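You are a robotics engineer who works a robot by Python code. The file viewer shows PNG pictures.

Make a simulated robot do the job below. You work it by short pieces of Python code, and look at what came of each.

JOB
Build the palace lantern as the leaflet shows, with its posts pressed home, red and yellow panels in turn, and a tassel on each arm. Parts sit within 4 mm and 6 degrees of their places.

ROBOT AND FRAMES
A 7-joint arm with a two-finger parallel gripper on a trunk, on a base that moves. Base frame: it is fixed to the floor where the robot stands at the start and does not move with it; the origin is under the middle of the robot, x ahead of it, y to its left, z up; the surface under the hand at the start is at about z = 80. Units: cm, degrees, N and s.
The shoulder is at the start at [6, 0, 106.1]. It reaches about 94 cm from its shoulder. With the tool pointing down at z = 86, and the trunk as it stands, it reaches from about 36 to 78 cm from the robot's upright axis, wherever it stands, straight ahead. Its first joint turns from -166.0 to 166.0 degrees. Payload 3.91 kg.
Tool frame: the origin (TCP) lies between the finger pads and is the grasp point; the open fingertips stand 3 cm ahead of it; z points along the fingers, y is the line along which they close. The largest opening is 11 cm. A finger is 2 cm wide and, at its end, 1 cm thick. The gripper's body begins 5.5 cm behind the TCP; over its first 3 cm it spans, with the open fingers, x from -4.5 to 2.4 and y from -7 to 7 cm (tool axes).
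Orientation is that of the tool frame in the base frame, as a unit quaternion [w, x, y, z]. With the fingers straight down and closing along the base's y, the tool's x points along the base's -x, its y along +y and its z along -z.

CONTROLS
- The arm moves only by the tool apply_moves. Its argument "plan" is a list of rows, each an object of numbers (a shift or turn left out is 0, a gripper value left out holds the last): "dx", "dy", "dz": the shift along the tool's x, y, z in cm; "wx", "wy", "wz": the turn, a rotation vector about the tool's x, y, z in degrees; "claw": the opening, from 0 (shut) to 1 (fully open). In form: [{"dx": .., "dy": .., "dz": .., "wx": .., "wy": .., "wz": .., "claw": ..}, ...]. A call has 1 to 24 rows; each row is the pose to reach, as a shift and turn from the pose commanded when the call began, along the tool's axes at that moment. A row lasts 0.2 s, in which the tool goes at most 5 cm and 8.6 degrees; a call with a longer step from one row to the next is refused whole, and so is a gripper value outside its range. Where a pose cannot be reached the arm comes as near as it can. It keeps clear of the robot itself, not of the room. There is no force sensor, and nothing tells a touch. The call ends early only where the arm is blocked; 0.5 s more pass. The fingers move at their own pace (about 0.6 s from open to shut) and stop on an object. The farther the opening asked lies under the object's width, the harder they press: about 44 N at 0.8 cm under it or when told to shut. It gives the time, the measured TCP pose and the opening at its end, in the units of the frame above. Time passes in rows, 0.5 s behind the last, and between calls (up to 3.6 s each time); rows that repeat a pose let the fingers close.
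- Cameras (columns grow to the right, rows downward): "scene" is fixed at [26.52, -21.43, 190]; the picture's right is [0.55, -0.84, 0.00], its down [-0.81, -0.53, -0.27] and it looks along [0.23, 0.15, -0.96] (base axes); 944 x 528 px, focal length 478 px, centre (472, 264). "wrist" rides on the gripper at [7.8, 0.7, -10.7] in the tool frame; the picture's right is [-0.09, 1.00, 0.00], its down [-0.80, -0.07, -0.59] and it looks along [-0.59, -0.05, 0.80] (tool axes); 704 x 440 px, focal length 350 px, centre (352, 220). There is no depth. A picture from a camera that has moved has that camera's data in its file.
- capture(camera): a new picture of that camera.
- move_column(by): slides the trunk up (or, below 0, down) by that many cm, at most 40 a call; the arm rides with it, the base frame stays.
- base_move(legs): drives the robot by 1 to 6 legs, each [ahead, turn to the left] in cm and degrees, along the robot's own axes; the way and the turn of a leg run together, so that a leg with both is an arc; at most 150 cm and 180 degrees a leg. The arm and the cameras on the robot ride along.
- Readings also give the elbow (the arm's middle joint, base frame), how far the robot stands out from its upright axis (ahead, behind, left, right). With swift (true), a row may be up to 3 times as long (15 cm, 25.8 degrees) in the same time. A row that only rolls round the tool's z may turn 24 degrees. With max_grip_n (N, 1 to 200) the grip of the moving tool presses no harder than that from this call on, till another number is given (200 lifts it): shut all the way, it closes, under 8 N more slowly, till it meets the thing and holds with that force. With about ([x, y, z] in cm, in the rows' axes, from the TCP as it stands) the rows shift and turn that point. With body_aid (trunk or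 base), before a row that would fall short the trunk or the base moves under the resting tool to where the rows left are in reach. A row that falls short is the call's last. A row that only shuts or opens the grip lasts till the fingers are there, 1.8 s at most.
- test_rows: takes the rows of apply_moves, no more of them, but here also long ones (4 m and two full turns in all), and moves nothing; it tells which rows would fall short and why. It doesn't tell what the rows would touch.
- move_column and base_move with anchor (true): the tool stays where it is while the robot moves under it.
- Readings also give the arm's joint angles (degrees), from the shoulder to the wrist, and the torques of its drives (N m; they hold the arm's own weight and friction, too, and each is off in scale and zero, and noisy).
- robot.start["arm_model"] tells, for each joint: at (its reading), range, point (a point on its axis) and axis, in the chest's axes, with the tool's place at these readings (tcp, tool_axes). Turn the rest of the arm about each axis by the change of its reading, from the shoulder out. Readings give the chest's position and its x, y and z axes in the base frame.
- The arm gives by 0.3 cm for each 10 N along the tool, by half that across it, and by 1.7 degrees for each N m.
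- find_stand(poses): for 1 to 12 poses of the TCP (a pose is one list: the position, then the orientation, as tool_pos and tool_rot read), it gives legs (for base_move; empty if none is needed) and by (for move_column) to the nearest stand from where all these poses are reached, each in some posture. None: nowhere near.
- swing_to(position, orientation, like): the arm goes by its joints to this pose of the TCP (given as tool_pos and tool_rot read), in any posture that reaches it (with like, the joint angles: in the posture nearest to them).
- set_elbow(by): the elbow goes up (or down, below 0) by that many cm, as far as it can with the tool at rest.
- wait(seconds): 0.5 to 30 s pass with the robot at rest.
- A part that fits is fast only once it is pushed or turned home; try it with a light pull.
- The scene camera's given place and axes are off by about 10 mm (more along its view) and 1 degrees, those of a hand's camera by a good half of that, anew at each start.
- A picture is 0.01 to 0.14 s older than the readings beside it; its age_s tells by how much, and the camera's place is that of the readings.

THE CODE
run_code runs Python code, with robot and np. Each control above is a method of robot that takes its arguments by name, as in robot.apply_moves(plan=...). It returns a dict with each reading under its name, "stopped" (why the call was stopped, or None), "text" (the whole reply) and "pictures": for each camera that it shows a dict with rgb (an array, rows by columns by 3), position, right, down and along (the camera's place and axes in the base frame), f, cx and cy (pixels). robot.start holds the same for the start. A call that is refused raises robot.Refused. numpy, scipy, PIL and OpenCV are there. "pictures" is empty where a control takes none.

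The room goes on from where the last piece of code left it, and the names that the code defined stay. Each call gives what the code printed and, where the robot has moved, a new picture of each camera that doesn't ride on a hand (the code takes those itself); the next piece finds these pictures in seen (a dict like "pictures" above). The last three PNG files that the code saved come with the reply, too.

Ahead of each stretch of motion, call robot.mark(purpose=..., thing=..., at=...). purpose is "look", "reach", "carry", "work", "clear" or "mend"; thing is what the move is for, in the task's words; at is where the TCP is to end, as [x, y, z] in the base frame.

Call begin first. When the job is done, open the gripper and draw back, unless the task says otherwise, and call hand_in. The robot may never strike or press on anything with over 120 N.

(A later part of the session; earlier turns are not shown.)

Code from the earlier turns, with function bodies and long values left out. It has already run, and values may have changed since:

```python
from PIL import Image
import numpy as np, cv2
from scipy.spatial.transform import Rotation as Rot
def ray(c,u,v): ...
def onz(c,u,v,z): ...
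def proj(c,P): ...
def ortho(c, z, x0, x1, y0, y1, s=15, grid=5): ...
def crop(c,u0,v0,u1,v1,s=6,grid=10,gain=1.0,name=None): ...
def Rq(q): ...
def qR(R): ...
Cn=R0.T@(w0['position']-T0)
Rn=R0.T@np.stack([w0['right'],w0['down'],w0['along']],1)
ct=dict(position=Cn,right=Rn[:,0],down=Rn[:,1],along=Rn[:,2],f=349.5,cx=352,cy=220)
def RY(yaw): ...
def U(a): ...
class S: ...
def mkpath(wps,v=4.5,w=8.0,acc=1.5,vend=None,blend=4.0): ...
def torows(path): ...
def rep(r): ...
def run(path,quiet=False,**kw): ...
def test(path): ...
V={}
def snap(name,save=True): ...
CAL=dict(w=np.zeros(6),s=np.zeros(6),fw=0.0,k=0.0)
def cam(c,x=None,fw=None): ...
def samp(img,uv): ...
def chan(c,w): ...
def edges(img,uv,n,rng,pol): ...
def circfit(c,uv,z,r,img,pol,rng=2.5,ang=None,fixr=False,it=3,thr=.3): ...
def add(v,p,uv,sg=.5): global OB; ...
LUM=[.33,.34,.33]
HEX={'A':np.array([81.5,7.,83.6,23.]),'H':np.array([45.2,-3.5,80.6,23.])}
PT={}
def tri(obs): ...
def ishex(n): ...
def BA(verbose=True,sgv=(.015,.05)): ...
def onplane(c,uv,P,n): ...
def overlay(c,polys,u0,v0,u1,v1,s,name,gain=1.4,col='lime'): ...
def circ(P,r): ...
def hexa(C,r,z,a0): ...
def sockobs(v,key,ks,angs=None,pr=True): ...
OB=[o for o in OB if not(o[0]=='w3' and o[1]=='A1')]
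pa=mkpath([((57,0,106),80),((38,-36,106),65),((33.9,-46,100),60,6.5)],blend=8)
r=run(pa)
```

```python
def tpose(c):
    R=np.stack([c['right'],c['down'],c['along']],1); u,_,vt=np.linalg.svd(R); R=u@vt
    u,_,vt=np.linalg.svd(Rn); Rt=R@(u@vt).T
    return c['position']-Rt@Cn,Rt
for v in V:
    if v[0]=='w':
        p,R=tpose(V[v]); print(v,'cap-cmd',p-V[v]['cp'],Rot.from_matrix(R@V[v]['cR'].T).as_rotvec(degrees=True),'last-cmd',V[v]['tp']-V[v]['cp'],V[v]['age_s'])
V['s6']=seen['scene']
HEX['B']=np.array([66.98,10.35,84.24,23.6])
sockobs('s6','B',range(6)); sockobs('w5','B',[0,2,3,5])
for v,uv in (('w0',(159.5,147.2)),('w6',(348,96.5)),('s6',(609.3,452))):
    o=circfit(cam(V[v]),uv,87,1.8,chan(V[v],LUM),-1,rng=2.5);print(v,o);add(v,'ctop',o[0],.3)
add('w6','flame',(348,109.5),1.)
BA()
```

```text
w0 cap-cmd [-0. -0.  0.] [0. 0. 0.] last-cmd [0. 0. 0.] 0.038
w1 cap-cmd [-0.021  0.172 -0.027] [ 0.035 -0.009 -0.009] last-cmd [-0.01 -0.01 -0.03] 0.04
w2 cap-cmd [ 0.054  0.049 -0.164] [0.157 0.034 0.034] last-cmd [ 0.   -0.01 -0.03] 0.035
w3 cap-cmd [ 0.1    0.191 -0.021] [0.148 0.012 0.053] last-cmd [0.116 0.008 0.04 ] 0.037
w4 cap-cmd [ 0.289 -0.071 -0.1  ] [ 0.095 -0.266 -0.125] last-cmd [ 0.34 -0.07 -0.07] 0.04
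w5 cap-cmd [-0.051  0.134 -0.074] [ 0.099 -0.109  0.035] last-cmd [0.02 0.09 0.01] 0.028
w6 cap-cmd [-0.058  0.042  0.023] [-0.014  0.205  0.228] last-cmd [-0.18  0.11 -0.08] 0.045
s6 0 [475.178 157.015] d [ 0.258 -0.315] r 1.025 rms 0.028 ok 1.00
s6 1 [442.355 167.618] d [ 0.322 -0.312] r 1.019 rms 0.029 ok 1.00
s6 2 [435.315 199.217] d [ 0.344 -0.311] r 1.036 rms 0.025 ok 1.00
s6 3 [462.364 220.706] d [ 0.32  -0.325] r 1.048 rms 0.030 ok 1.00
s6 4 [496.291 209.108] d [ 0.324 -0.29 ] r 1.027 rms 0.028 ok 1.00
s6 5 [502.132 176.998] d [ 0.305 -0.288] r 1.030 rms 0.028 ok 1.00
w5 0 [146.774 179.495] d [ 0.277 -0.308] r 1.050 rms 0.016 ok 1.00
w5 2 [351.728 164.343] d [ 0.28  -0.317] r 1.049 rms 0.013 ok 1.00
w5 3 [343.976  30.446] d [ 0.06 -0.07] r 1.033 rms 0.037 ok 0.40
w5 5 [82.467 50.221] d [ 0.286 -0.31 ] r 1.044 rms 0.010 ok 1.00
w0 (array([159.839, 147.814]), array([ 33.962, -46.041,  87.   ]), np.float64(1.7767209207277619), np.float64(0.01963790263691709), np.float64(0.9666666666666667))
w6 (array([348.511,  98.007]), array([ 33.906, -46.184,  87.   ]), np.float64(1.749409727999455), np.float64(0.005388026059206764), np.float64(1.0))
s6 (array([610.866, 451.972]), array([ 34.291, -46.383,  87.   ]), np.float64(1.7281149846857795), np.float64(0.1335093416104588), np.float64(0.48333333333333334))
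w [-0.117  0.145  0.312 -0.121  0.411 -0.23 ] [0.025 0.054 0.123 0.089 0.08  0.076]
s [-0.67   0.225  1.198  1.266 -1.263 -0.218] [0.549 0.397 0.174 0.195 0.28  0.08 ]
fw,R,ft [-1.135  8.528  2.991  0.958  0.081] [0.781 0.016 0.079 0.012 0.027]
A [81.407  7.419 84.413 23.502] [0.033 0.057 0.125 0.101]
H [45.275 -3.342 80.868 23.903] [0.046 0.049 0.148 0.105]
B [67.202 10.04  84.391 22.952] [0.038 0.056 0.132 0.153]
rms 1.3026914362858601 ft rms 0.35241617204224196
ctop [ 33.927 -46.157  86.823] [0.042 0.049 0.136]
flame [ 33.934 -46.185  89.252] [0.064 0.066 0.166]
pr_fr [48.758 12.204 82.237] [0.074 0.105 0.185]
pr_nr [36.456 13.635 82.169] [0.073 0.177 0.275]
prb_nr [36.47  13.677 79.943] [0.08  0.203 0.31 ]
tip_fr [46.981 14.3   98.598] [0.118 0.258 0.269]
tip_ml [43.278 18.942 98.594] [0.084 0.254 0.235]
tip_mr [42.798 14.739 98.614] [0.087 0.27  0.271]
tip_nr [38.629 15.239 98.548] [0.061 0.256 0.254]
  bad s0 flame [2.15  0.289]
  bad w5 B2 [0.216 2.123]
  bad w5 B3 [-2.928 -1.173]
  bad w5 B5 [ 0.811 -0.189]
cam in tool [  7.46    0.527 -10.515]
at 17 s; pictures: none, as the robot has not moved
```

```python
u_,_,vt_=np.linalg.svd(Rn); Rn=u_@vt_
BIAS=np.array([0.0,0.07,-0.04])
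def fuse(c,load=False):
    if 'raw' not in c: c['raw']={k:c[k] for k in ('position','right','down','along')}
    p,R=tpose(c['raw']); wc=0 if load else 1.5
    pf=(p+c['tp']+wc*(c['cp']+BIAS))/(2+wc)
    e=(Rot.from_matrix(c['tR']@R.T).as_rotvec()*.7+0.3*(not load)*Rot.from_matrix(c['cR']@R.T).as_rotvec())/(1.7+.3*(not load))
    Rf=Rot.from_rotvec(e).as_matrix()@R; M=Rf@Rn
    c.update(position=pf+Rf@Cn,right=M[:,0],down=M[:,1],along=M[:,2],fp=pf,fR=Rf)
for v in V:
    if v[0]=='w': fuse(V[v],v=='w4')
_snap=snap
def snap(name,save=True,load=False):
    c=_snap(name,save); fuse(c,load); return c
OB=[o for o in OB if not(o[0] in('s6','s0') and o[1] in('ctop','flame')) and not (o[0]=='w5')]
HEX['B'][:]=[67.27,10.04,84.3,23.4]
sockobs('w5','B',[0,2,3,5]);sockobs('w3','A',[3,2],{2:np.arange(165,375,6)})
BA(True,(.045,.07))
print(CAL['dv'])
```

```text
w5 0 [146.778 179.498] d [ 0.036 -0.085] r 1.051 rms 0.016 ok 1.00
w5 2 [351.729 164.344] d [-0.005 -0.089] r 1.053 rms 0.013 ok 1.00
w5 3 [339.234  26.046] d [-0.005 -0.136] r 1.022 rms 0.012 ok 1.00
w5 5 [82.471 50.22 ] d [ 0.045 -0.106] r 1.045 rms 0.010 ok 1.00
w3 3 [345.142  78.489] d [-0.02  -0.095] r 1.032 rms 0.014 ok 0.98
w3 2 [361.644 267.669] d [-0.017 -0.088] r 1.050 rms 0.008 ok 0.89
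w [-0.09   0.162  0.397 -0.004  0.317 -0.209] [0.03  0.056 0.121 0.105 0.097 0.091]
s [-0.27  -0.275  1.212  0.997 -1.403 -0.35 ] [0.589 0.521 0.287 0.265 0.297 0.108]
fw,R,ft [-0.208  8.519  2.99   0.95   0.049] [0.765 0.02  0.079 0.012 0.026]
A [81.383  7.376 84.327 23.479] [0.053 0.066 0.132 0.116]
H [45.332 -3.441 80.731 23.858] [0.062 0.058 0.164 0.118]
B [67.265  9.943 84.288 23.461] [0.049 0.063 0.134 0.121]
rms 0.25577499384919333 ft rms 0.3012144105563157
ctop [ 33.927 -46.111  86.774] [0.062 0.064 0.159]
flame [ 33.94  -46.17   89.229] [0.079 0.077 0.183]
pr_fr [48.782 12.105 82.152] [0.08  0.101 0.193]
pr_nr [36.536 13.519 82.03 ] [0.084 0.181 0.286]
prb_nr [36.553 13.555 79.809] [0.092 0.21  0.325]
tip_fr [47.094 14.273 98.373] [0.126 0.278 0.293]
tip_ml [43.384 18.912 98.377] [0.092 0.279 0.26 ]
tip_mr [42.896 14.69  98.421] [0.093 0.288 0.292]
tip_nr [38.72  15.176 98.379] [0.072 0.281 0.278]
cam in tool [  7.393   0.548 -10.457]
{'w0': array([-0.006, -0.004, -0.009,  0.007, -0.001,  0.005]), 'w1': array([ 0.011, -0.01 ,  0.003,  0.012,  0.005,  0.009]), 'w2': array([-0.008,  0.004,  0.003, -0.005, -0.01 ,  0.018]), 'w3': array([-0.001,  0.002, -0.005, -0.002,  0.01 , -0.014]), 'w5': array([-0.   , -0.005, -0.001,  0.001, -0.002, -0.008]), 'w6': array([-0.006,  0.007,  0.002, -0.007, -0.005, -0.002])}
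at 17 s; pictures: none, as the robot has not moved
```

```python
def cmd(p): return np.array(p,float)-BIAS
r=run(mkpath([(cmd((33.93,-46.11,87.2)),60,6.0)],vend=.7))
r=run([(S.p,S.yaw,0.0)],max_grip_n=20)
c=snap('w7'); c=cam(c)
o=circfit(c,proj(c,PT['ctop']),86.77,1.76,chan(c,LUM),-1,rng=4,ang=np.r_[np.arange(5,115,4),np.arange(185,295,4)]);print(o)
print('in hand',c['fR'].T@(o[1]-c['fp']))
```

```text
t 18.8 pos [33.82, -46.21, 87.21] err [-0.11 -0.03 -0.03] rot err [0.084 0.313 0.158] open 6.04 stopped None
   q [54.5, 53.5, -6.0, 95.6, 8.7, 31.5, -125.7] tq [-0.24, -32.93, -0.23, -6.08, -0.05, -0.02, -0.02] elbow [24.96, -26.77, 135.5] chest [0.0, -0.01, 116.12]
t 20.6 pos [33.8, -46.19, 87.24] err [-0.13 -0.01 -0.  ] rot err [-0.256 -0.015  0.257] open 3.49 stopped None
   q [54.6, 53.3, -5.9, 96.1, 8.8, 30.8, -125.8] tq [-0.23, -32.54, -0.46, -6.11, 0.02, -0.05, -0.07] elbow [24.73, -26.97, 135.72] chest [0.0, -0.02, 116.12]
(array([351.973, 208.126]), array([ 33.933, -46.079,  86.77 ]), np.float64(1.8081490309734942), np.float64(0.01472132290441668), np.float64(0.6964285714285714))
in hand [-0.114 -0.032  0.485]
at 21 s; pictures: scene, w7.png
```

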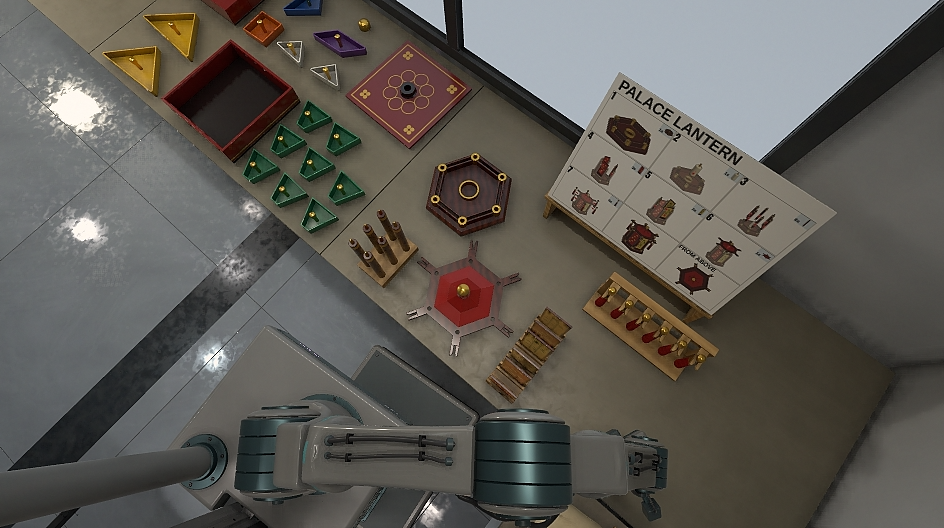

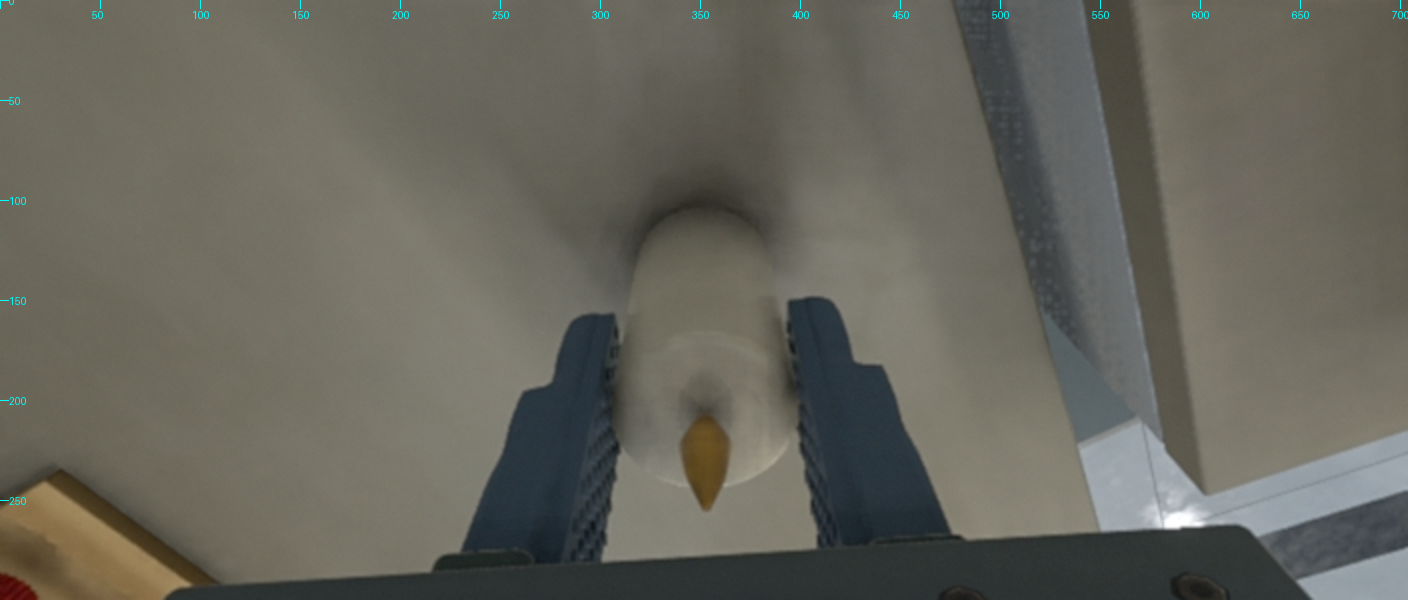

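```python
add('w7','flame',(353.2,254.5),1.5)
B=HEX['B']; tgt=np.r_[B[:2],89.25]-RY(83.5)@[-.1,0,0]
robot.mark(purpose='carry',thing='candle',at=tgt.tolist())
pa=mkpath([(S.p+[0,0,20],60),((62,2,107),80),(cmd(tgt+[0,0,6]),83.5)],blend=[9,6],vend=1.)
r=run(pa); c=snap('w8')
```

```text
t 25.6 pos [67.11, 9.88, 95.08] err [-0.143  0.107 -0.21 ] rot err [ 0.171  0.153 -0.147] open 3.49 stopped None
   q [-7.7, 53.8, 2.2, 76.7, -2.0, 49.6, -73.1] tq [-0.3, -35.89, 0.4, -8.39, -0.03, -0.02, 0.02] elbow [38.59, 4.7, 135.56] chest [0.01, -0.01, 116.08]
at 26 s; pictures: scene, w8.png
```

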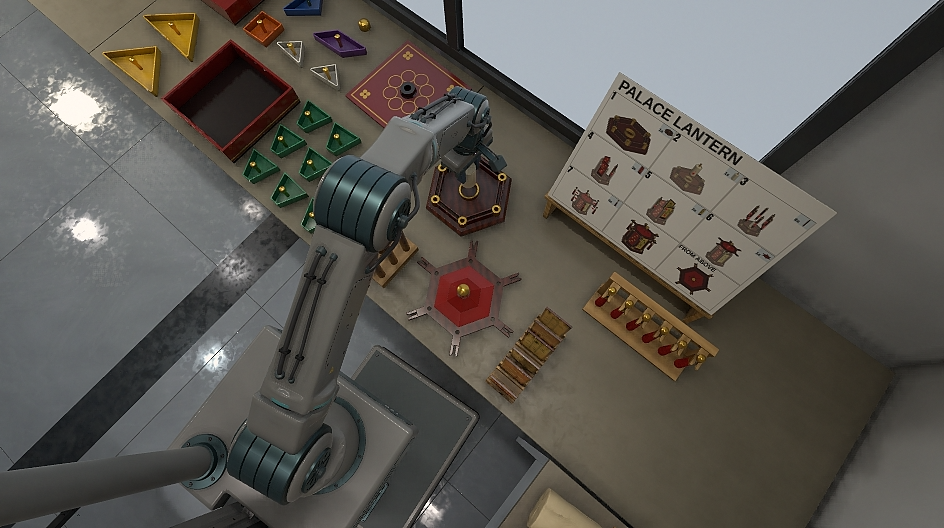

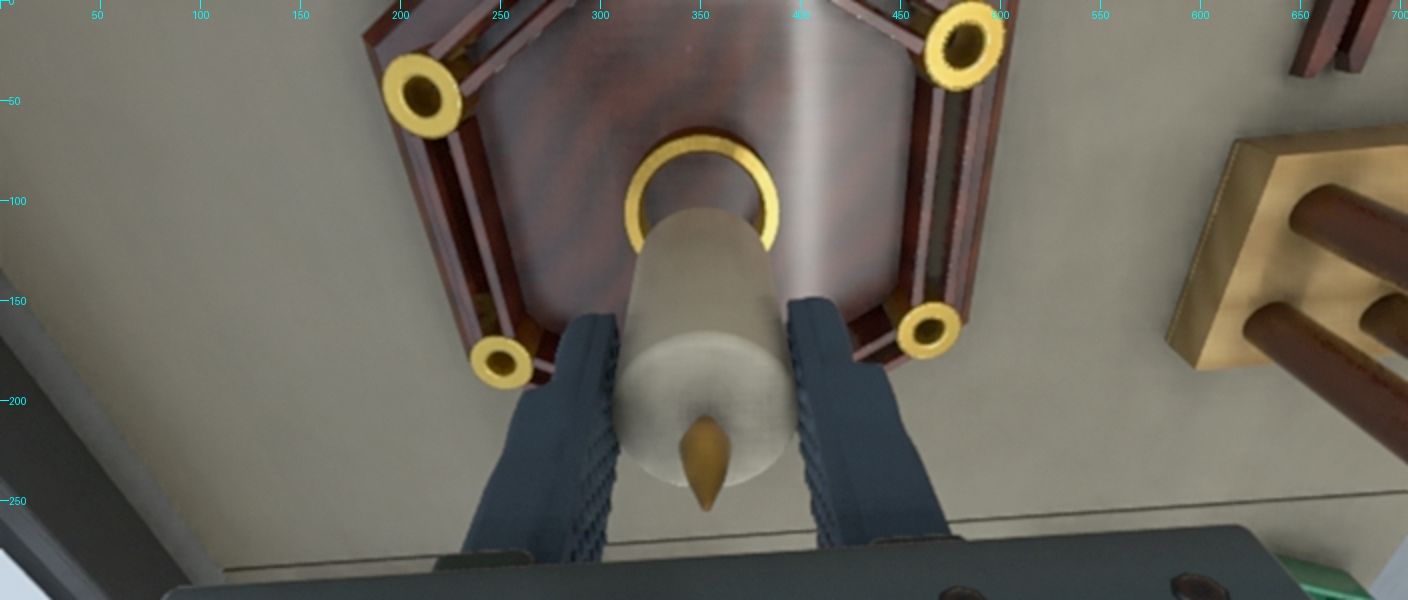

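```python
sockobs('w8','B',[0,2,3,5])
BA(False,(.045,.07))
print(V['w8']['fp']-S.p)
B=HEX['B']; tgt=np.r_[B[:2],89.2]-RY(83.5)@[-.1,0,0]
r=run(mkpath([(cmd(tgt)+[.04,0,0],83.5)],v=2,vend=.4))
c=snap('w9')
```

```text
w8 0 [250.902 181.669] d [-0.029  0.082] r 1.056 rms 0.015 ok 1.00
w8 2 [464.364 165.63 ] d [-0.091  0.097] r 1.050 rms 0.013 ok 1.00
w8 3 [482.148  23.353] d [-0.118  0.055] r 1.028 rms 0.015 ok 1.00
w8 5 [211.392  48.61 ] d [-0.015  0.042] r 1.054 rms 0.010 ok 1.00
w [-0.086  0.151  0.393 -0.049  0.305 -0.235] [0.028 0.055 0.12  0.097 0.09  0.084]
s [-0.266 -0.283  1.18   0.995 -1.404 -0.374] [0.586 0.52  0.283 0.264 0.296 0.104]
fw,R,ft [-0.388  8.518  2.99   0.95   0.051] [0.748 0.019 0.079 0.012 0.026]
A [81.379  7.381 84.355 23.497] [0.05  0.065 0.131 0.112]
H [45.333 -3.45  80.757 23.883] [0.058 0.056 0.161 0.114]
B [67.238  9.94  84.366 23.475] [0.04  0.056 0.127 0.104]
rms 0.2913754572917979 ft rms 0.29120888662797245
cam in tool [  7.403   0.554 -10.454]
[-0.107  0.093 -0.123]
t 27.0 pos [67.19, 9.89, 89.52] err [-0.076  0.119  0.28 ] rot err [ 0.162 -0.009 -0.147] open 3.49 stopped None
   q [-7.7, 59.4, 2.3, 75.7, -2.5, 44.9, -72.8] tq [0.32, -29.62, 0.35, -5.32, -0.05, 0.0, -0.07] elbow [40.44, 4.34, 132.39] chest [-0.13, 0.0, 115.99]
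at 27 s; pictures: scene, w9.png
```

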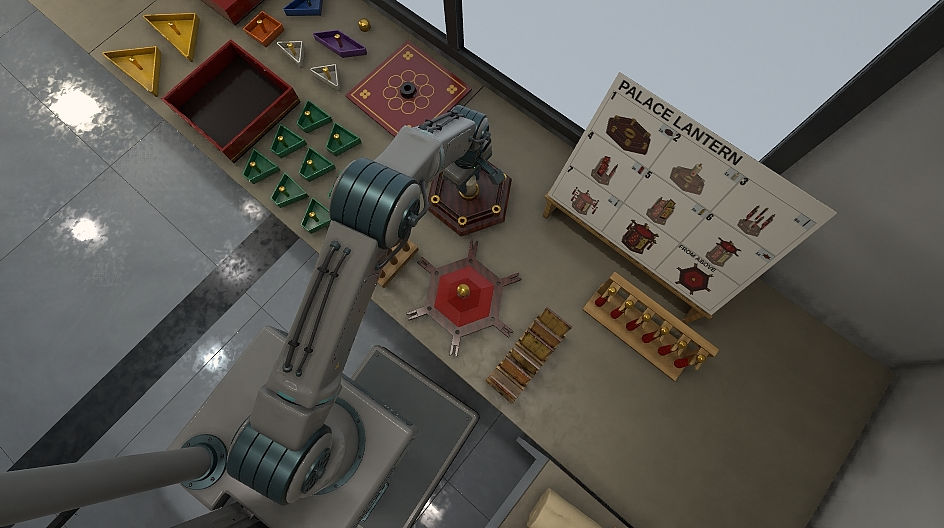

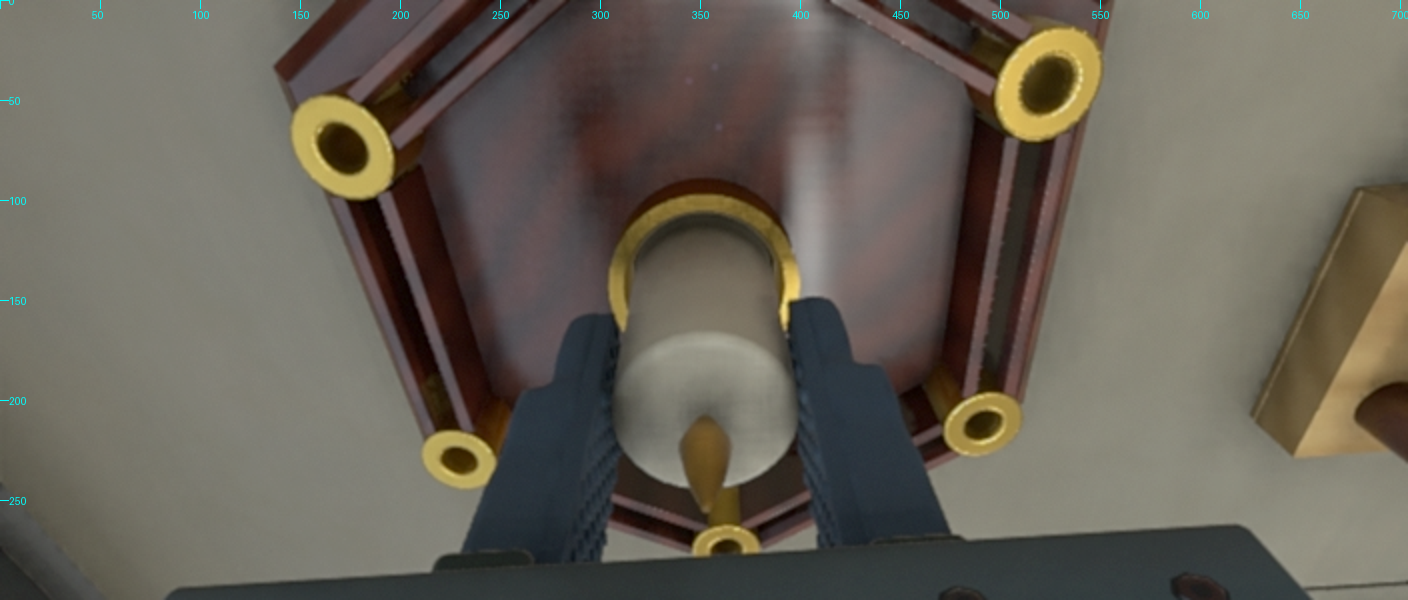

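```python
fuse(V['w9'],True); sockobs('w9','B',[0,2,3,5])
c=cam(ct)
for uv in [(394,150),(415,152),(420,160),(427,182),(440,183),(452,215),(473,268),(307,157),(283,162),(276,192),(261,196),(233,276)]:
    print(uv,onplane(c,uv,np.array([.95,0,0]),np.array([1.,0,0])))
robot.mark(purpose='clear',thing='candle',at=[67.2,9.9,100])
r=run([(S.p+[0,0,.2],S.yaw,5.5/11)])
robot.mark(purpose='reach',thing='post',at=[47.1,14.3,96.3])
r=run(mkpath([(S.p+[0,0,16],83.5,5.5),(cmd((47.1,14.3,105)),83.5,3.0)],blend=9))
c=snap('w10')
```

```text
w9 0 [229.713 230.221] d [-0.004 -0.025] r 1.033 rms 0.019 ok 1.00
w9 2 [491.537 212.761] d [ 0.071 -0.015] r 1.057 rms 0.012 ok 0.67
w9 3 [523.67   43.155] d [0.086 0.036] r 1.018 rms 0.013 ok 0.98
w9 5 [171.81   74.746] d [-0.009  0.034] r 1.034 rms 0.010 ok 1.00
(394, 150) [0.95  1.825 2.997]
(415, 152) [0.95  2.649 2.662]
(420, 160) [0.95  2.736 1.932]
(427, 182) [0.95  2.713 0.237]
(440, 183) [0.95  3.141 0.107]
(452, 215) [ 0.95   3.114 -1.805]
(473, 268) [ 0.95   3.11  -4.098]
(307, 157) [ 0.95  -1.839  2.966]
(283, 162) [ 0.95  -2.817  2.669]
(276, 192) [ 0.95 -2.7   0.3 ]
(261, 196) [ 0.95  -3.208  0.099]
(233, 276) [ 0.95  -3.137 -3.858]
t 27.8 pos [67.09, 9.76, 89.41] err [-0.176 -0.011 -0.03 ] rot err [ 0.162 -0.009 -0.147] open 5.47 stopped None
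   q [-7.7, 59.5, 2.3, 75.9, -2.5, 44.6, -72.8] tq [-0.29, -36.25, 0.24, -7.6, -0.05, 0.03, -0.01] elbow [40.36, 4.95, 131.99] chest [0.04, 0.09, 115.97]
t 30.3 pos [47.06, 14.24, 105.04] err [-0.04  0.01  0.  ] rot err [-0.018 -0.324 -0.147] open 3.0 stopped None
   q [-16.1, 22.4, 3.6, 117.5, -2.3, 39.9, -62.0] tq [0.12, -22.87, 0.5, -7.71, 0.07, 0.09, -0.03] elbow [23.22, 5.03, 149.55] chest [-0.02, -0.02, 116.18]
at 30 s; pictures: scene, w10.png
```

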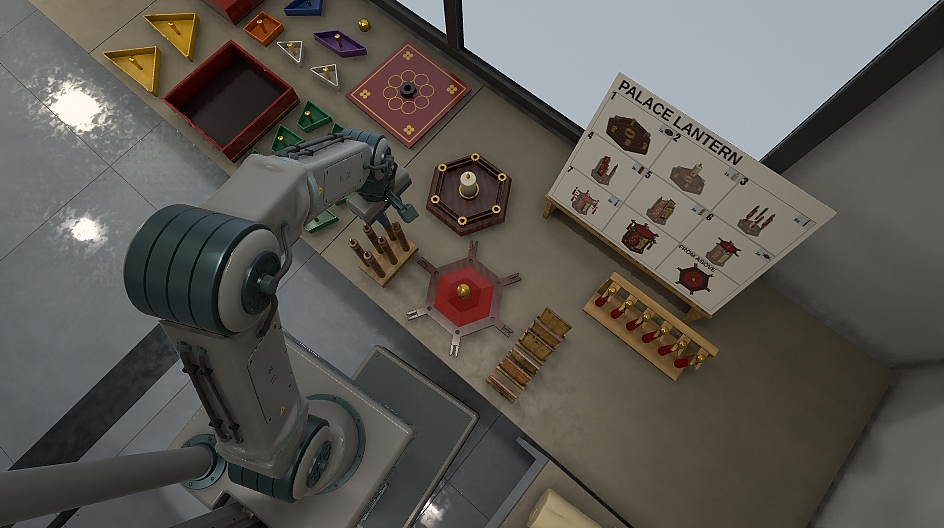

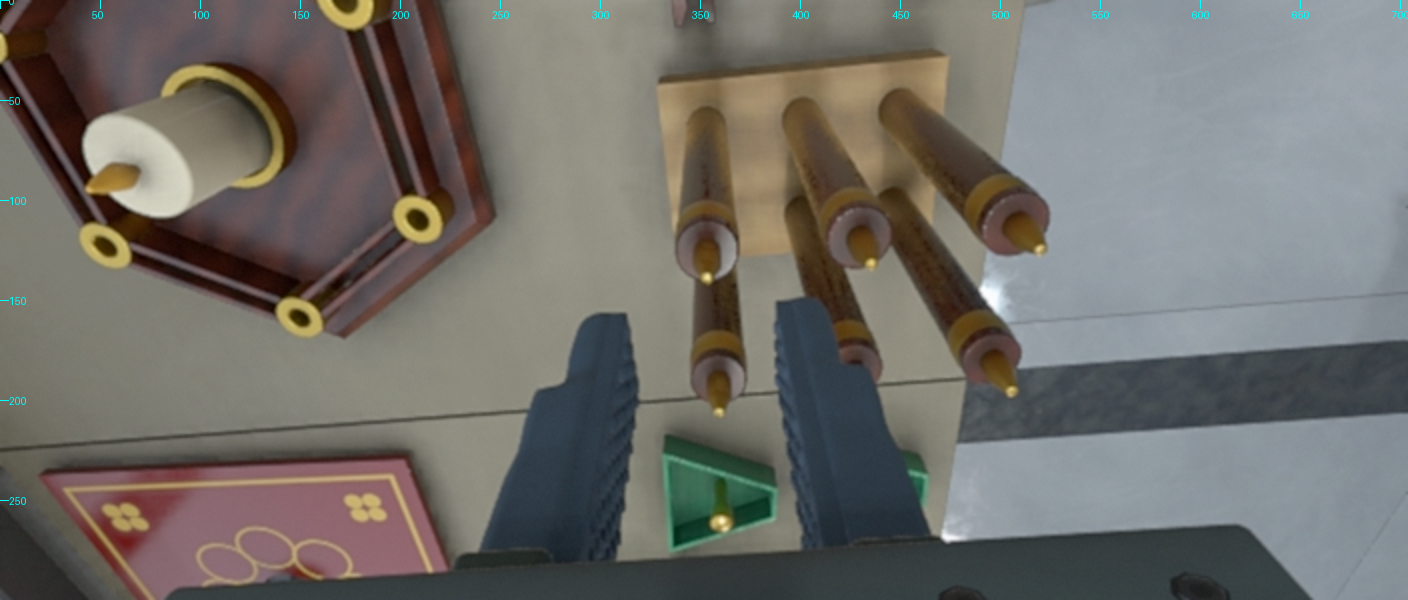

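```python
crop(V['w10'],320,20,540,220,7,10,1.4,'a.png')
sockobs('w10','B',[0,1,2])
c=cam(V['w10'])
def blob(c,uv,r=2.5):
    img=chan(c,[0,.5,.5]);u,v=uv
    for i in range(3):
        us,vs=np.meshgrid(np.arange(int(u-r-1),int(u+r+2)),np.arange(int(v-r-1),int(v+r+2)))
        a=img[vs,us];m=np.hypot(us+.5-u,vs+.5-v)<=r; w=np.clip(a-(a[m].min()+a[m].max())/2,0,None)*m
        u,v=((us+.5)*w).sum()/w.sum(),((vs+.5)*w).sum()/w.sum()
    return np.array([u,v])
for n,uv in dict(fr=(353.5,138.3),mr=(435.5,132),nr=(520,124.5),fl=(359.3,206),nl=(506,195.5)).items():
    b=blob(c,uv);print(n,b,onz(c,*b,98.4));add('w10','tip_'+n,b,.8)
add('s0','tip_fl',(379.5,210.5),.7);add('s0','tip_nl',(350.6,239.7),.7)
add('w10','pr_nr',(474,28.3),.7);add('w10','pr_fr',(328.5,42),.7);add('w5','pr_fr',(514.5,78),.7);add('w8','pr_fr',(638.5,77.5),.7)
BA(True,(.045,.07))
```

```text
w10 0 [ 52.725 123.146] d [ 0.015 -0.032] r 1.050 rms 0.015 ok 1.00
w10 1 [149.857 158.765] d [ 0.011 -0.049] r 1.050 rms 0.017 ok 1.00
w10 2 [208.958 109.984] d [ 0.018 -0.027] r 1.057 rms 0.016 ok 1.00
fr [353.655 138.647] [47.028 14.244 98.4  ]
mr [435.655 131.656] [42.838 14.693 98.4  ]
nr [519.608 124.749] [38.659 15.155 98.4  ]
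fl [359.711 205.962] [47.496 18.453 98.4  ]
nl [505.384 195.512] [39.11 19.38 98.4 ]
w [-0.093  0.151  0.362 -0.055  0.33  -0.261] [0.024 0.053 0.117 0.079 0.076 0.073]
s [-0.299 -0.207  1.162  1.032 -1.387 -0.385] [0.492 0.367 0.234 0.187 0.25  0.097]
fw,R,ft [0.066 8.519 2.991 0.951 0.055] [0.666 0.016 0.079 0.012 0.025]
A [81.387  7.386 84.357 23.535] [0.046 0.063 0.126 0.107]
H [45.328 -3.448 80.74  23.92 ] [0.049 0.052 0.147 0.108]
B [67.254  9.955 84.336 23.489] [0.033 0.052 0.121 0.09 ]
rms 0.304112666588507 ft rms 0.29338233180364864
ctop [ 33.922 -46.085  86.858] [0.056 0.058 0.145]
flame [ 33.907 -46.115  89.39 ] [0.063 0.066 0.144]
pr_fr [48.802 12.089 82.093] [0.049 0.055 0.14 ]
pr_nr [36.499 13.47  82.083] [0.06  0.078 0.184]
prb_nr [36.532 13.529 79.82 ] [0.081 0.204 0.311]
tip_fl [47.44  18.153 98.853] [0.093 0.405 0.627]
tip_fr [47.036 14.245 98.411] [0.053 0.101 0.186]
tip_ml [43.343 18.915 98.381] [0.081 0.253 0.243]
tip_mr [42.851 14.677 98.441] [0.048 0.094 0.172]
tip_nl [39.156 19.295 98.518] [0.106 0.197 0.294]
tip_nr [38.673 15.144 98.412] [0.055 0.087 0.158]
cam in tool [  7.423   0.548 -10.479]
at 30 s; pictures: a.png
```

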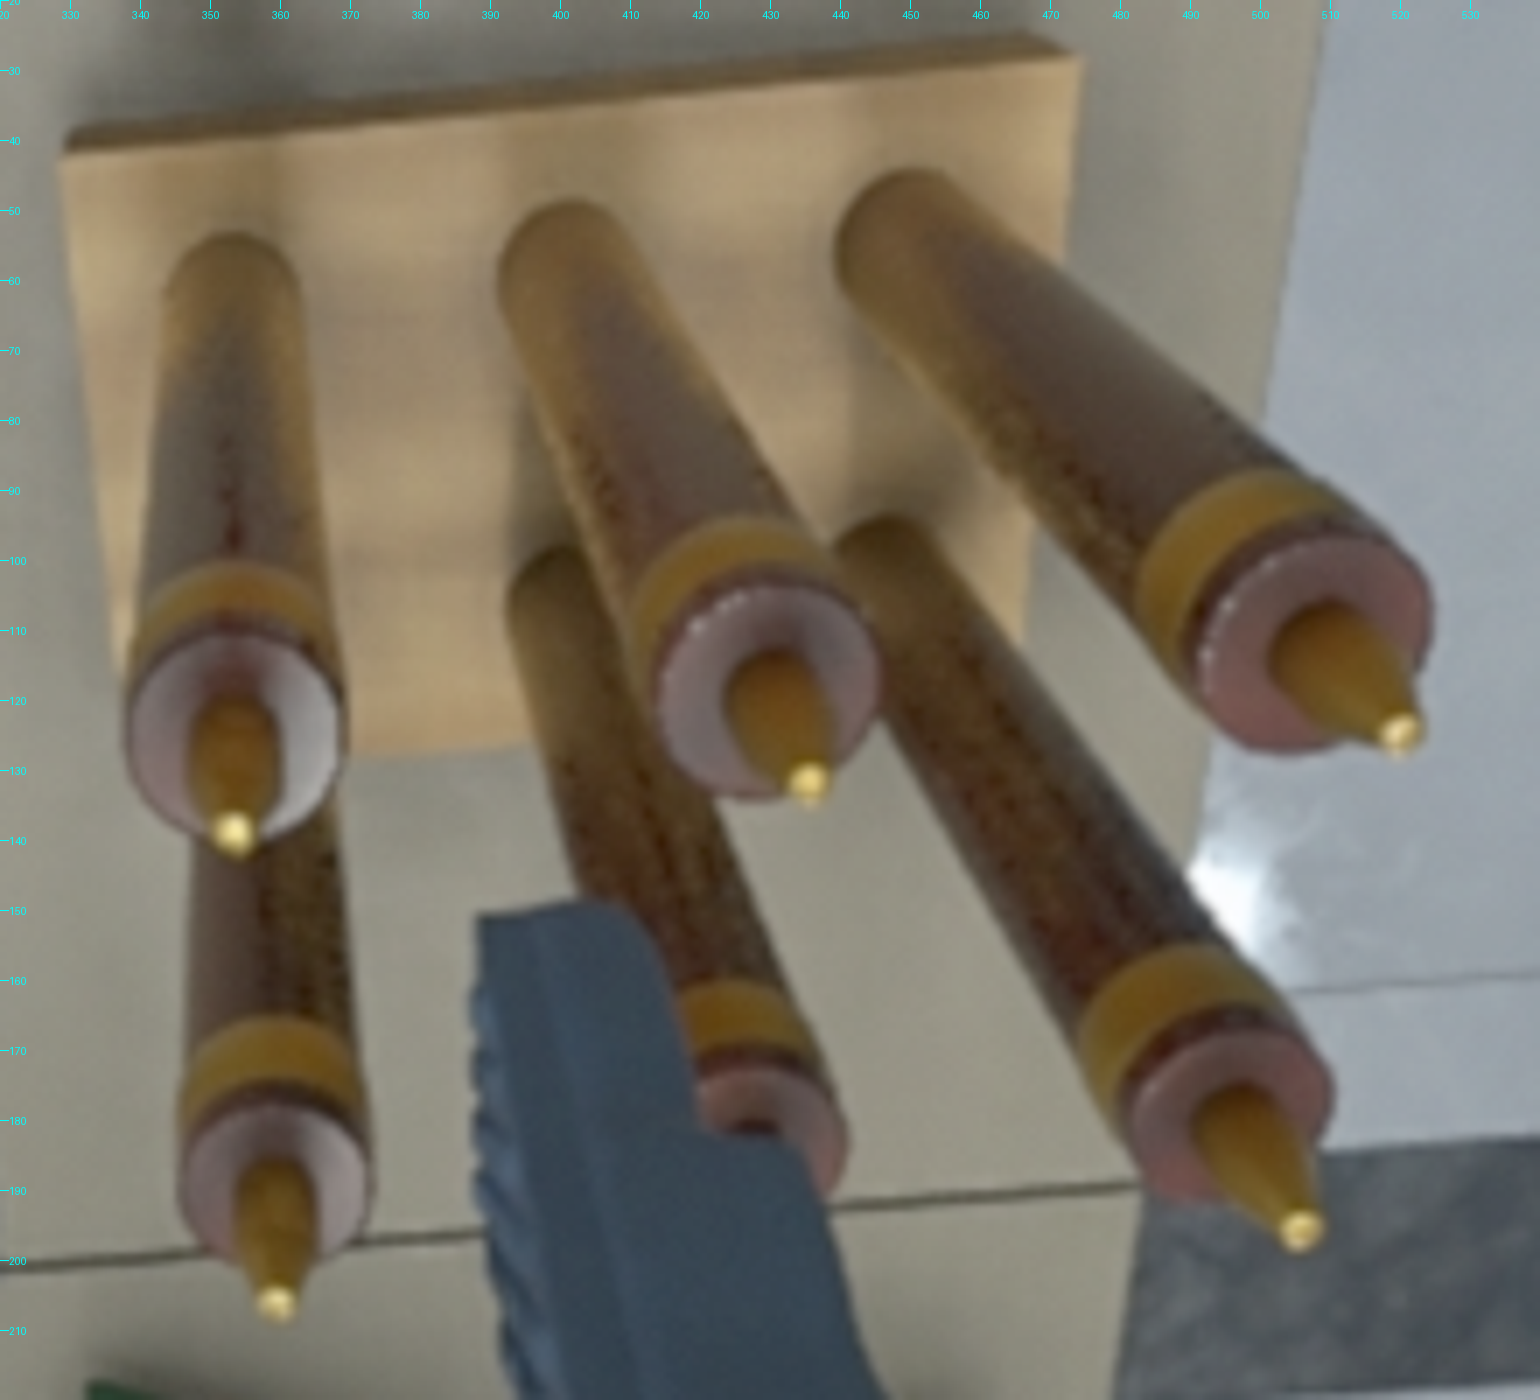

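```python
c=cam(V['w10']);c1=cam(V['w1'])
for n,a,b in [('nr',(507.7,112),(662.2,155.7)),('mr',(429.3,118.3),(613.5,197.2)),('fr',(353.6,125),(571.3,232.5)),('nl',(495.5,179.5),None),('fl',(359.3,189.3),(602.2,249.5))]:
    if b: print(n,'top',tri([(c,a),(c1,b)]))
    print('  ',onz(c,*a,96.5), np.linalg.norm(onz(c,*a,96.5)-onz(c,a[0]+15.6,a[1],96.5)))
for n,uv in [('fr',(353.2,63.3)),('mr',(401.5,58.3)),('nr',(450,54))]:
    o=circfit(c,uv,82.1,.85,chan(c,[1,.5,0]),1,rng=2,ang=np.arange(190,330,5),fixr=True);print(n,'foot',o[1:])
for v,n,uv in [('w5','fr',(542,106.5)),('w5','fl',(529,161.5))]:
    o=circfit(cam(V[v]),uv,82.1,.85,chan(V[v],[1,.5,0]),1,rng=3,ang=np.arange(-130,30,5));print(v,n,'foot',o[1:])
```

```text
nr top [38.677 15.079 96.688]
   [38.581 15.181 96.5  ] 0.8566005148092604
mr top [42.858 14.601 96.743]
   [42.829 14.696 96.5  ] 0.8666990198160877
fr top [47.009 14.16  96.745]
   [47.03  14.252 96.5  ] 0.8776328024735124
   [39.053 19.423 96.5  ] 0.9694677045213425
fl top [47.496 18.438 96.547]
   [47.493 18.472 96.5  ] 0.9899363496903627
fr foot (array([47.002, 14.185, 82.1  ]), 0.85, np.float64(0.014606287851165299), np.float64(1.0))
mr foot (array([42.806, 14.646, 82.1  ]), 0.85, np.float64(0.014615433423930051), np.float64(1.0))
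nr foot (array([38.607, 15.112, 82.1  ]), 0.85, np.float64(0.02288206802128256), np.float64(0.9642857142857143))
w5 fr foot (array([46.961, 14.295, 82.1  ]), np.float64(0.8860757391954194), np.float64(0.0034223454146549907), np.float64(1.0))
w5 fl foot (array([47.432, 18.491, 82.1  ]), np.float64(0.8754939334362984), np.float64(0.003979645631562293), np.float64(1.0))
at 30 s; pictures: none, as the robot has not moved
```

```python
PR={}
for i,a in enumerate('fmn'):
    for j,b in enumerate('rl'): PR[a+b]=np.array([47.01,14.24,96.5])+4.21*i*U(173.65)+4.22*j*U(83.65)
print(PR)
def sock(k): B=HEX['B']; return B[:3]+CAL['R']*U(B[3]+60*k)
r=run(mkpath([(cmd(PR['fr']),83.5,2.8)],vend=.7))
r=run([(S.p,S.yaw,0.0)],max_grip_n=200)
snap('p0g')
tgt=np.r_[sock(0)[:2],98.74]
robot.mark(purpose='carry',thing='post',at=tgt.tolist())
r=run(mkpath([(S.p+[0,0,11],83.5),(cmd(np.r_[tgt[:2],107.5]),83.5),(cmd(tgt+[0,0,3.5]),83.5)],blend=[6,4],vend=.8))
snap('p0h')
```

```text
{'fr': array([47.01, 14.24, 96.5 ]), 'fl': array([47.477, 18.434, 96.5  ]), 'mr': array([42.826, 14.706, 96.5  ]), 'ml': array([43.293, 18.9  , 96.5  ]), 'nr': array([38.642, 15.171, 96.5  ]), 'nl': array([39.108, 19.365, 96.5  ])}
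t 31.9 pos [47.13, 14.3, 96.51] err [ 0.12  0.13 -0.03] rot err [-0.076  0.085 -0.309] open 2.81 stopped None
   q [-16.5, 32.7, 3.2, 119.3, -3.8, 28.1, -60.8] tq [0.06, -24.86, 0.48, -6.17, -0.01, 0.02, -0.04] elbow [28.62, 6.86, 146.2] chest [-0.03, -0.03, 116.18]
t 32.5 pos [47.09, 14.28, 96.5] err [ 0.08  0.11 -0.04] rot err [-0.076  0.085 -0.309] open 1.67 stopped None
   q [-16.5, 32.6, 3.2, 119.4, -3.8, 28.1, -60.8] tq [-0.78, -24.06, 0.2, -6.3, -0.07, 0.03, 0.05] elbow [28.31, 6.85, 146.05] chest [-0.03, -0.03, 116.18]
t 35.5 pos [75.08, 13.27, 102.24] err [ 0.012 -0.011 -0.04 ] rot err [-0.076  0.085 -0.309] open 1.67 stopped None
   q [-9.8, 63.7, 3.0, 43.6, -2.9, 72.7, -71.3] tq [-0.66, -38.15, 0.56, -10.19, -0.06, 0.01, 0.05] elbow [41.12, 6.36, 129.52] chest [-0.01, -0.02, 116.16]
at 35 s; pictures: scene, p0g.png, p0h.png
```

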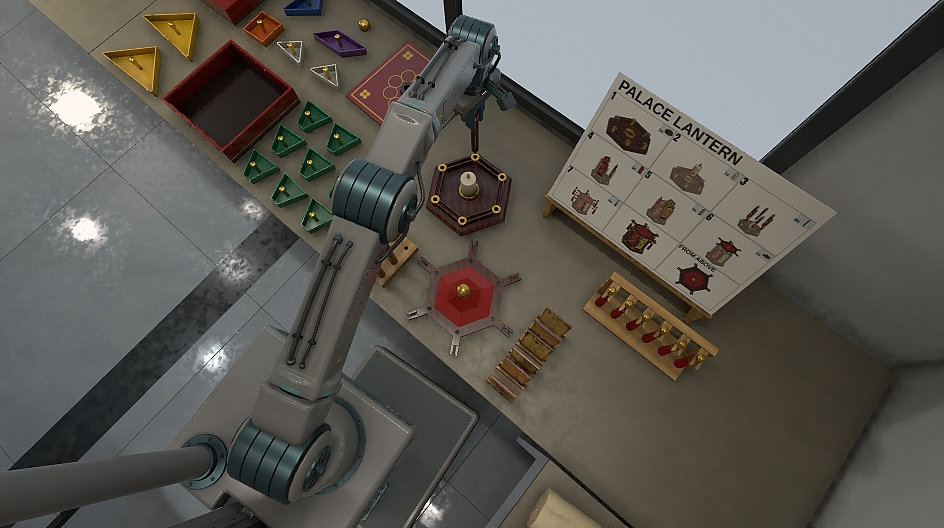

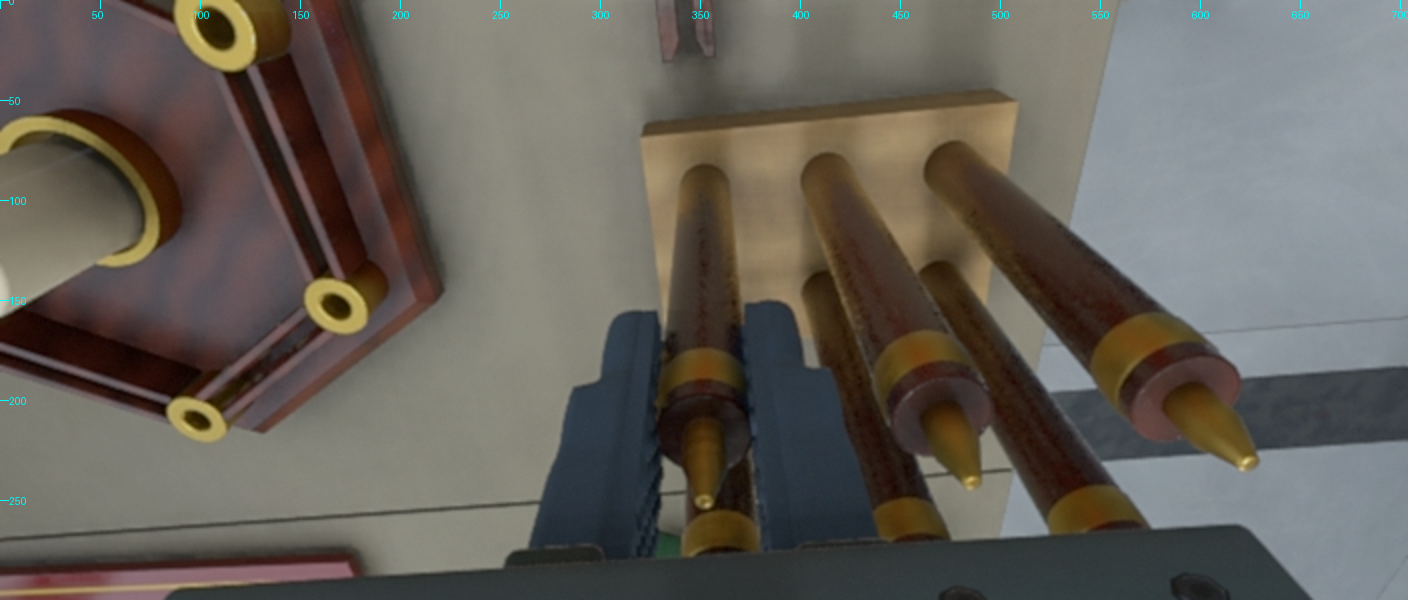

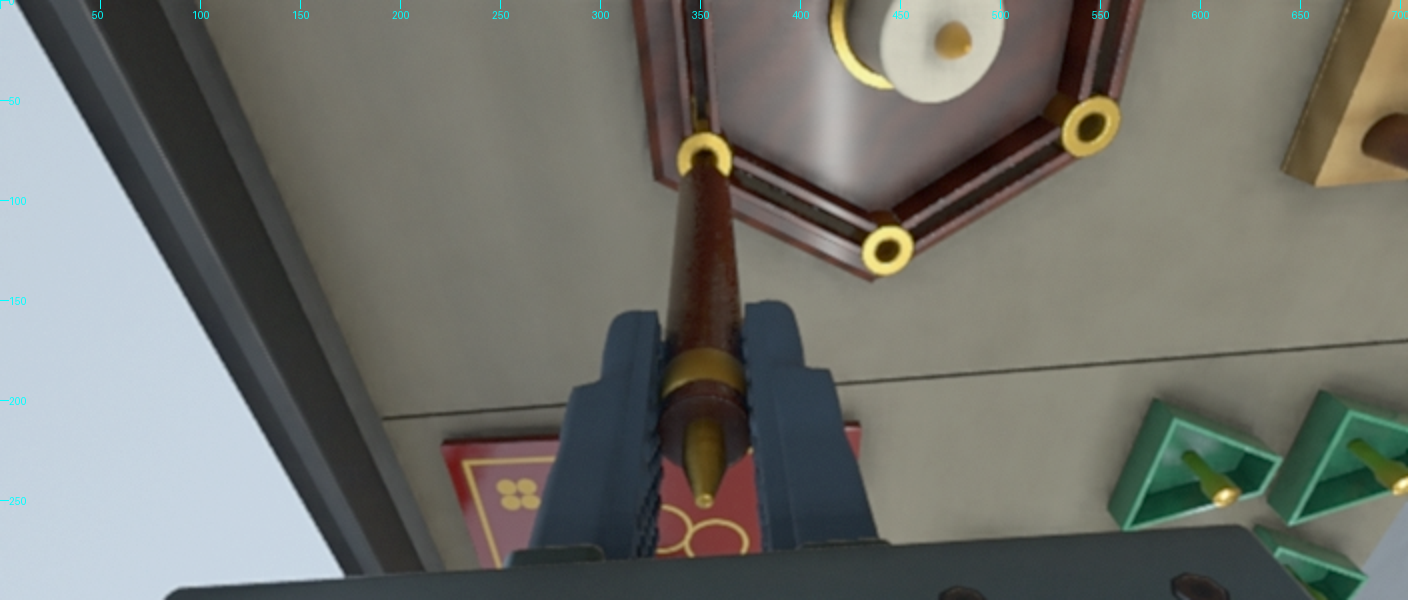

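```python
def side(names,box,s,out,gain=1.5):
    ims=[crop(V[n],*box,s,10,gain) for n in names]
    W=Image.new('RGB',(sum(i.width for i in ims),ims[0].height));x=0
    for i in ims: W.paste(i,(x,0));x+=i.width
    W.save(out)
side(['p0g','p0h'],(325,55,380,115),14,'a.png')
o=sockobs('p0h','B',[0,1,2],{0:np.arange(150,380,6)})
c=cam(V['p0g'])
f=circfit(c,(352.3,94),82.1,.87,chan(c,[1,.5,0]),1,rng=2,ang=np.arange(175,355,5),fixr=True);print('foot at grip',f, c['fR'].T@(f[1]-c['fp']))
c=cam(V['p0h']); zf=c['fp'][2]-14.4
f=circfit(c,(352.3,94),zf,.87,chan(c,[1,.5,0]),1,rng=2,ang=np.r_[np.arange(190,235,4),np.arange(292,340,4)],fixr=True);print('foot hover',f, c['fR'].T@(f[1]-c['fp']))
print('miss',f[1]-o[0])
crop(seen['scene'],455,90,505,175,14,10,1.5,'b.png')
```

```text
p0h 0 [352.288  80.814] d [-0.063 -0.013] r 1.041 rms 0.009 ok 1.00
p0h 1 [443.756 125.432] d [-0.065 -0.016] r 1.037 rms 0.013 ok 1.00
p0h 2 [545.26   63.582] d [-0.041 -0.022] r 1.036 rms 0.012 ok 0.98
foot at grip (array([352.486,  94.656]), array([47.018, 14.266, 82.1  ]), 0.87, np.float64(0.015555625026911362), np.float64(1.0)) [-0.064  0.052 14.368]
foot hover (array([352.25 ,  95.019]), array([75.027, 13.362, 87.862]), 0.87, np.float64(0.014216627085843063), np.float64(0.6666666666666666)) [-0.098  0.033 14.4  ]
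miss [0.022 0.024 3.526]
at 35 s; pictures: a.png, b.png
```

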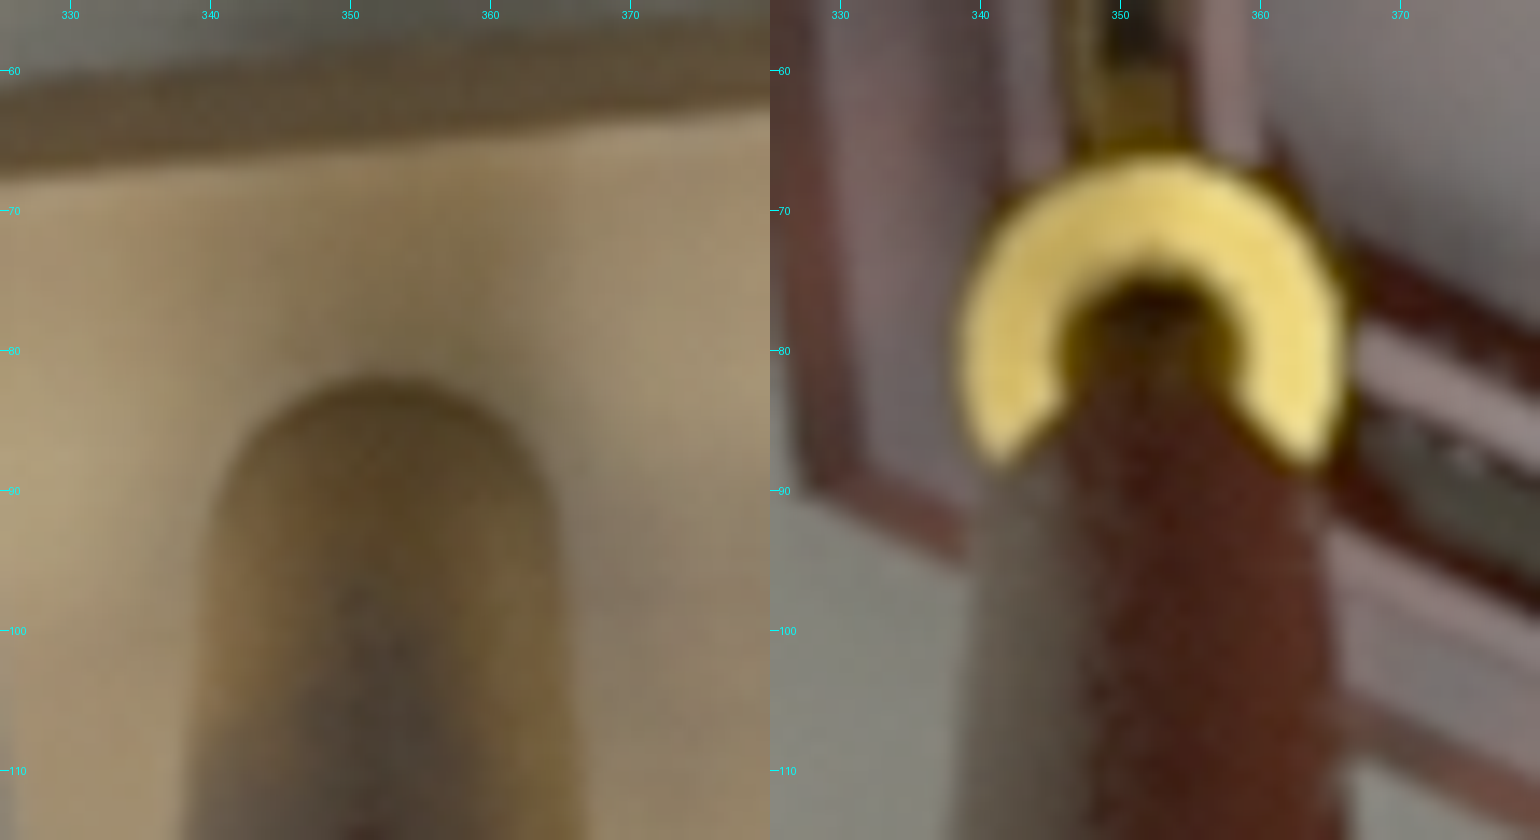

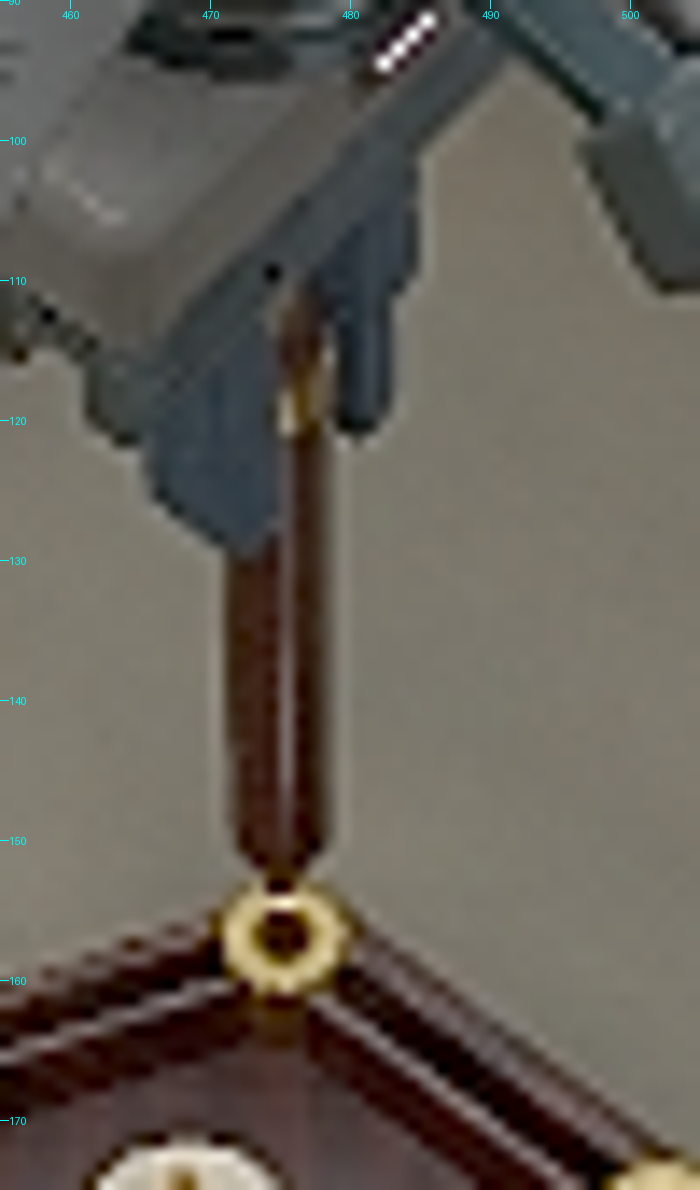

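```python
robot.mark(purpose='work',thing='post',at=[75.03,13.33,98.7])
hp=S.p.copy()
r=run(mkpath([(hp+[-.02,-.02,-3.55],83.5)],v=.8,acc=.5,vend=.25))
c=snap('p0a',load=True)
side(['p0h','p0a'],(325,55,380,115),14,'a.png')
```

```text
t 37.2 pos [75.09, 13.24, 98.72] err [ 0.042 -0.021 -0.01 ] rot err [-0.076  0.085 -0.309] open 1.67 stopped None
   q [-9.8, 65.9, 3.1, 45.1, -3.1, 69.1, -71.2] tq [-0.5, -40.3, 0.5, -10.33, 0.04, -0.15, 0.05] elbow [41.84, 6.23, 128.22] chest [-0.03, -0.03, 116.16]
at 37 s; pictures: scene, p0a.png, a.png
```

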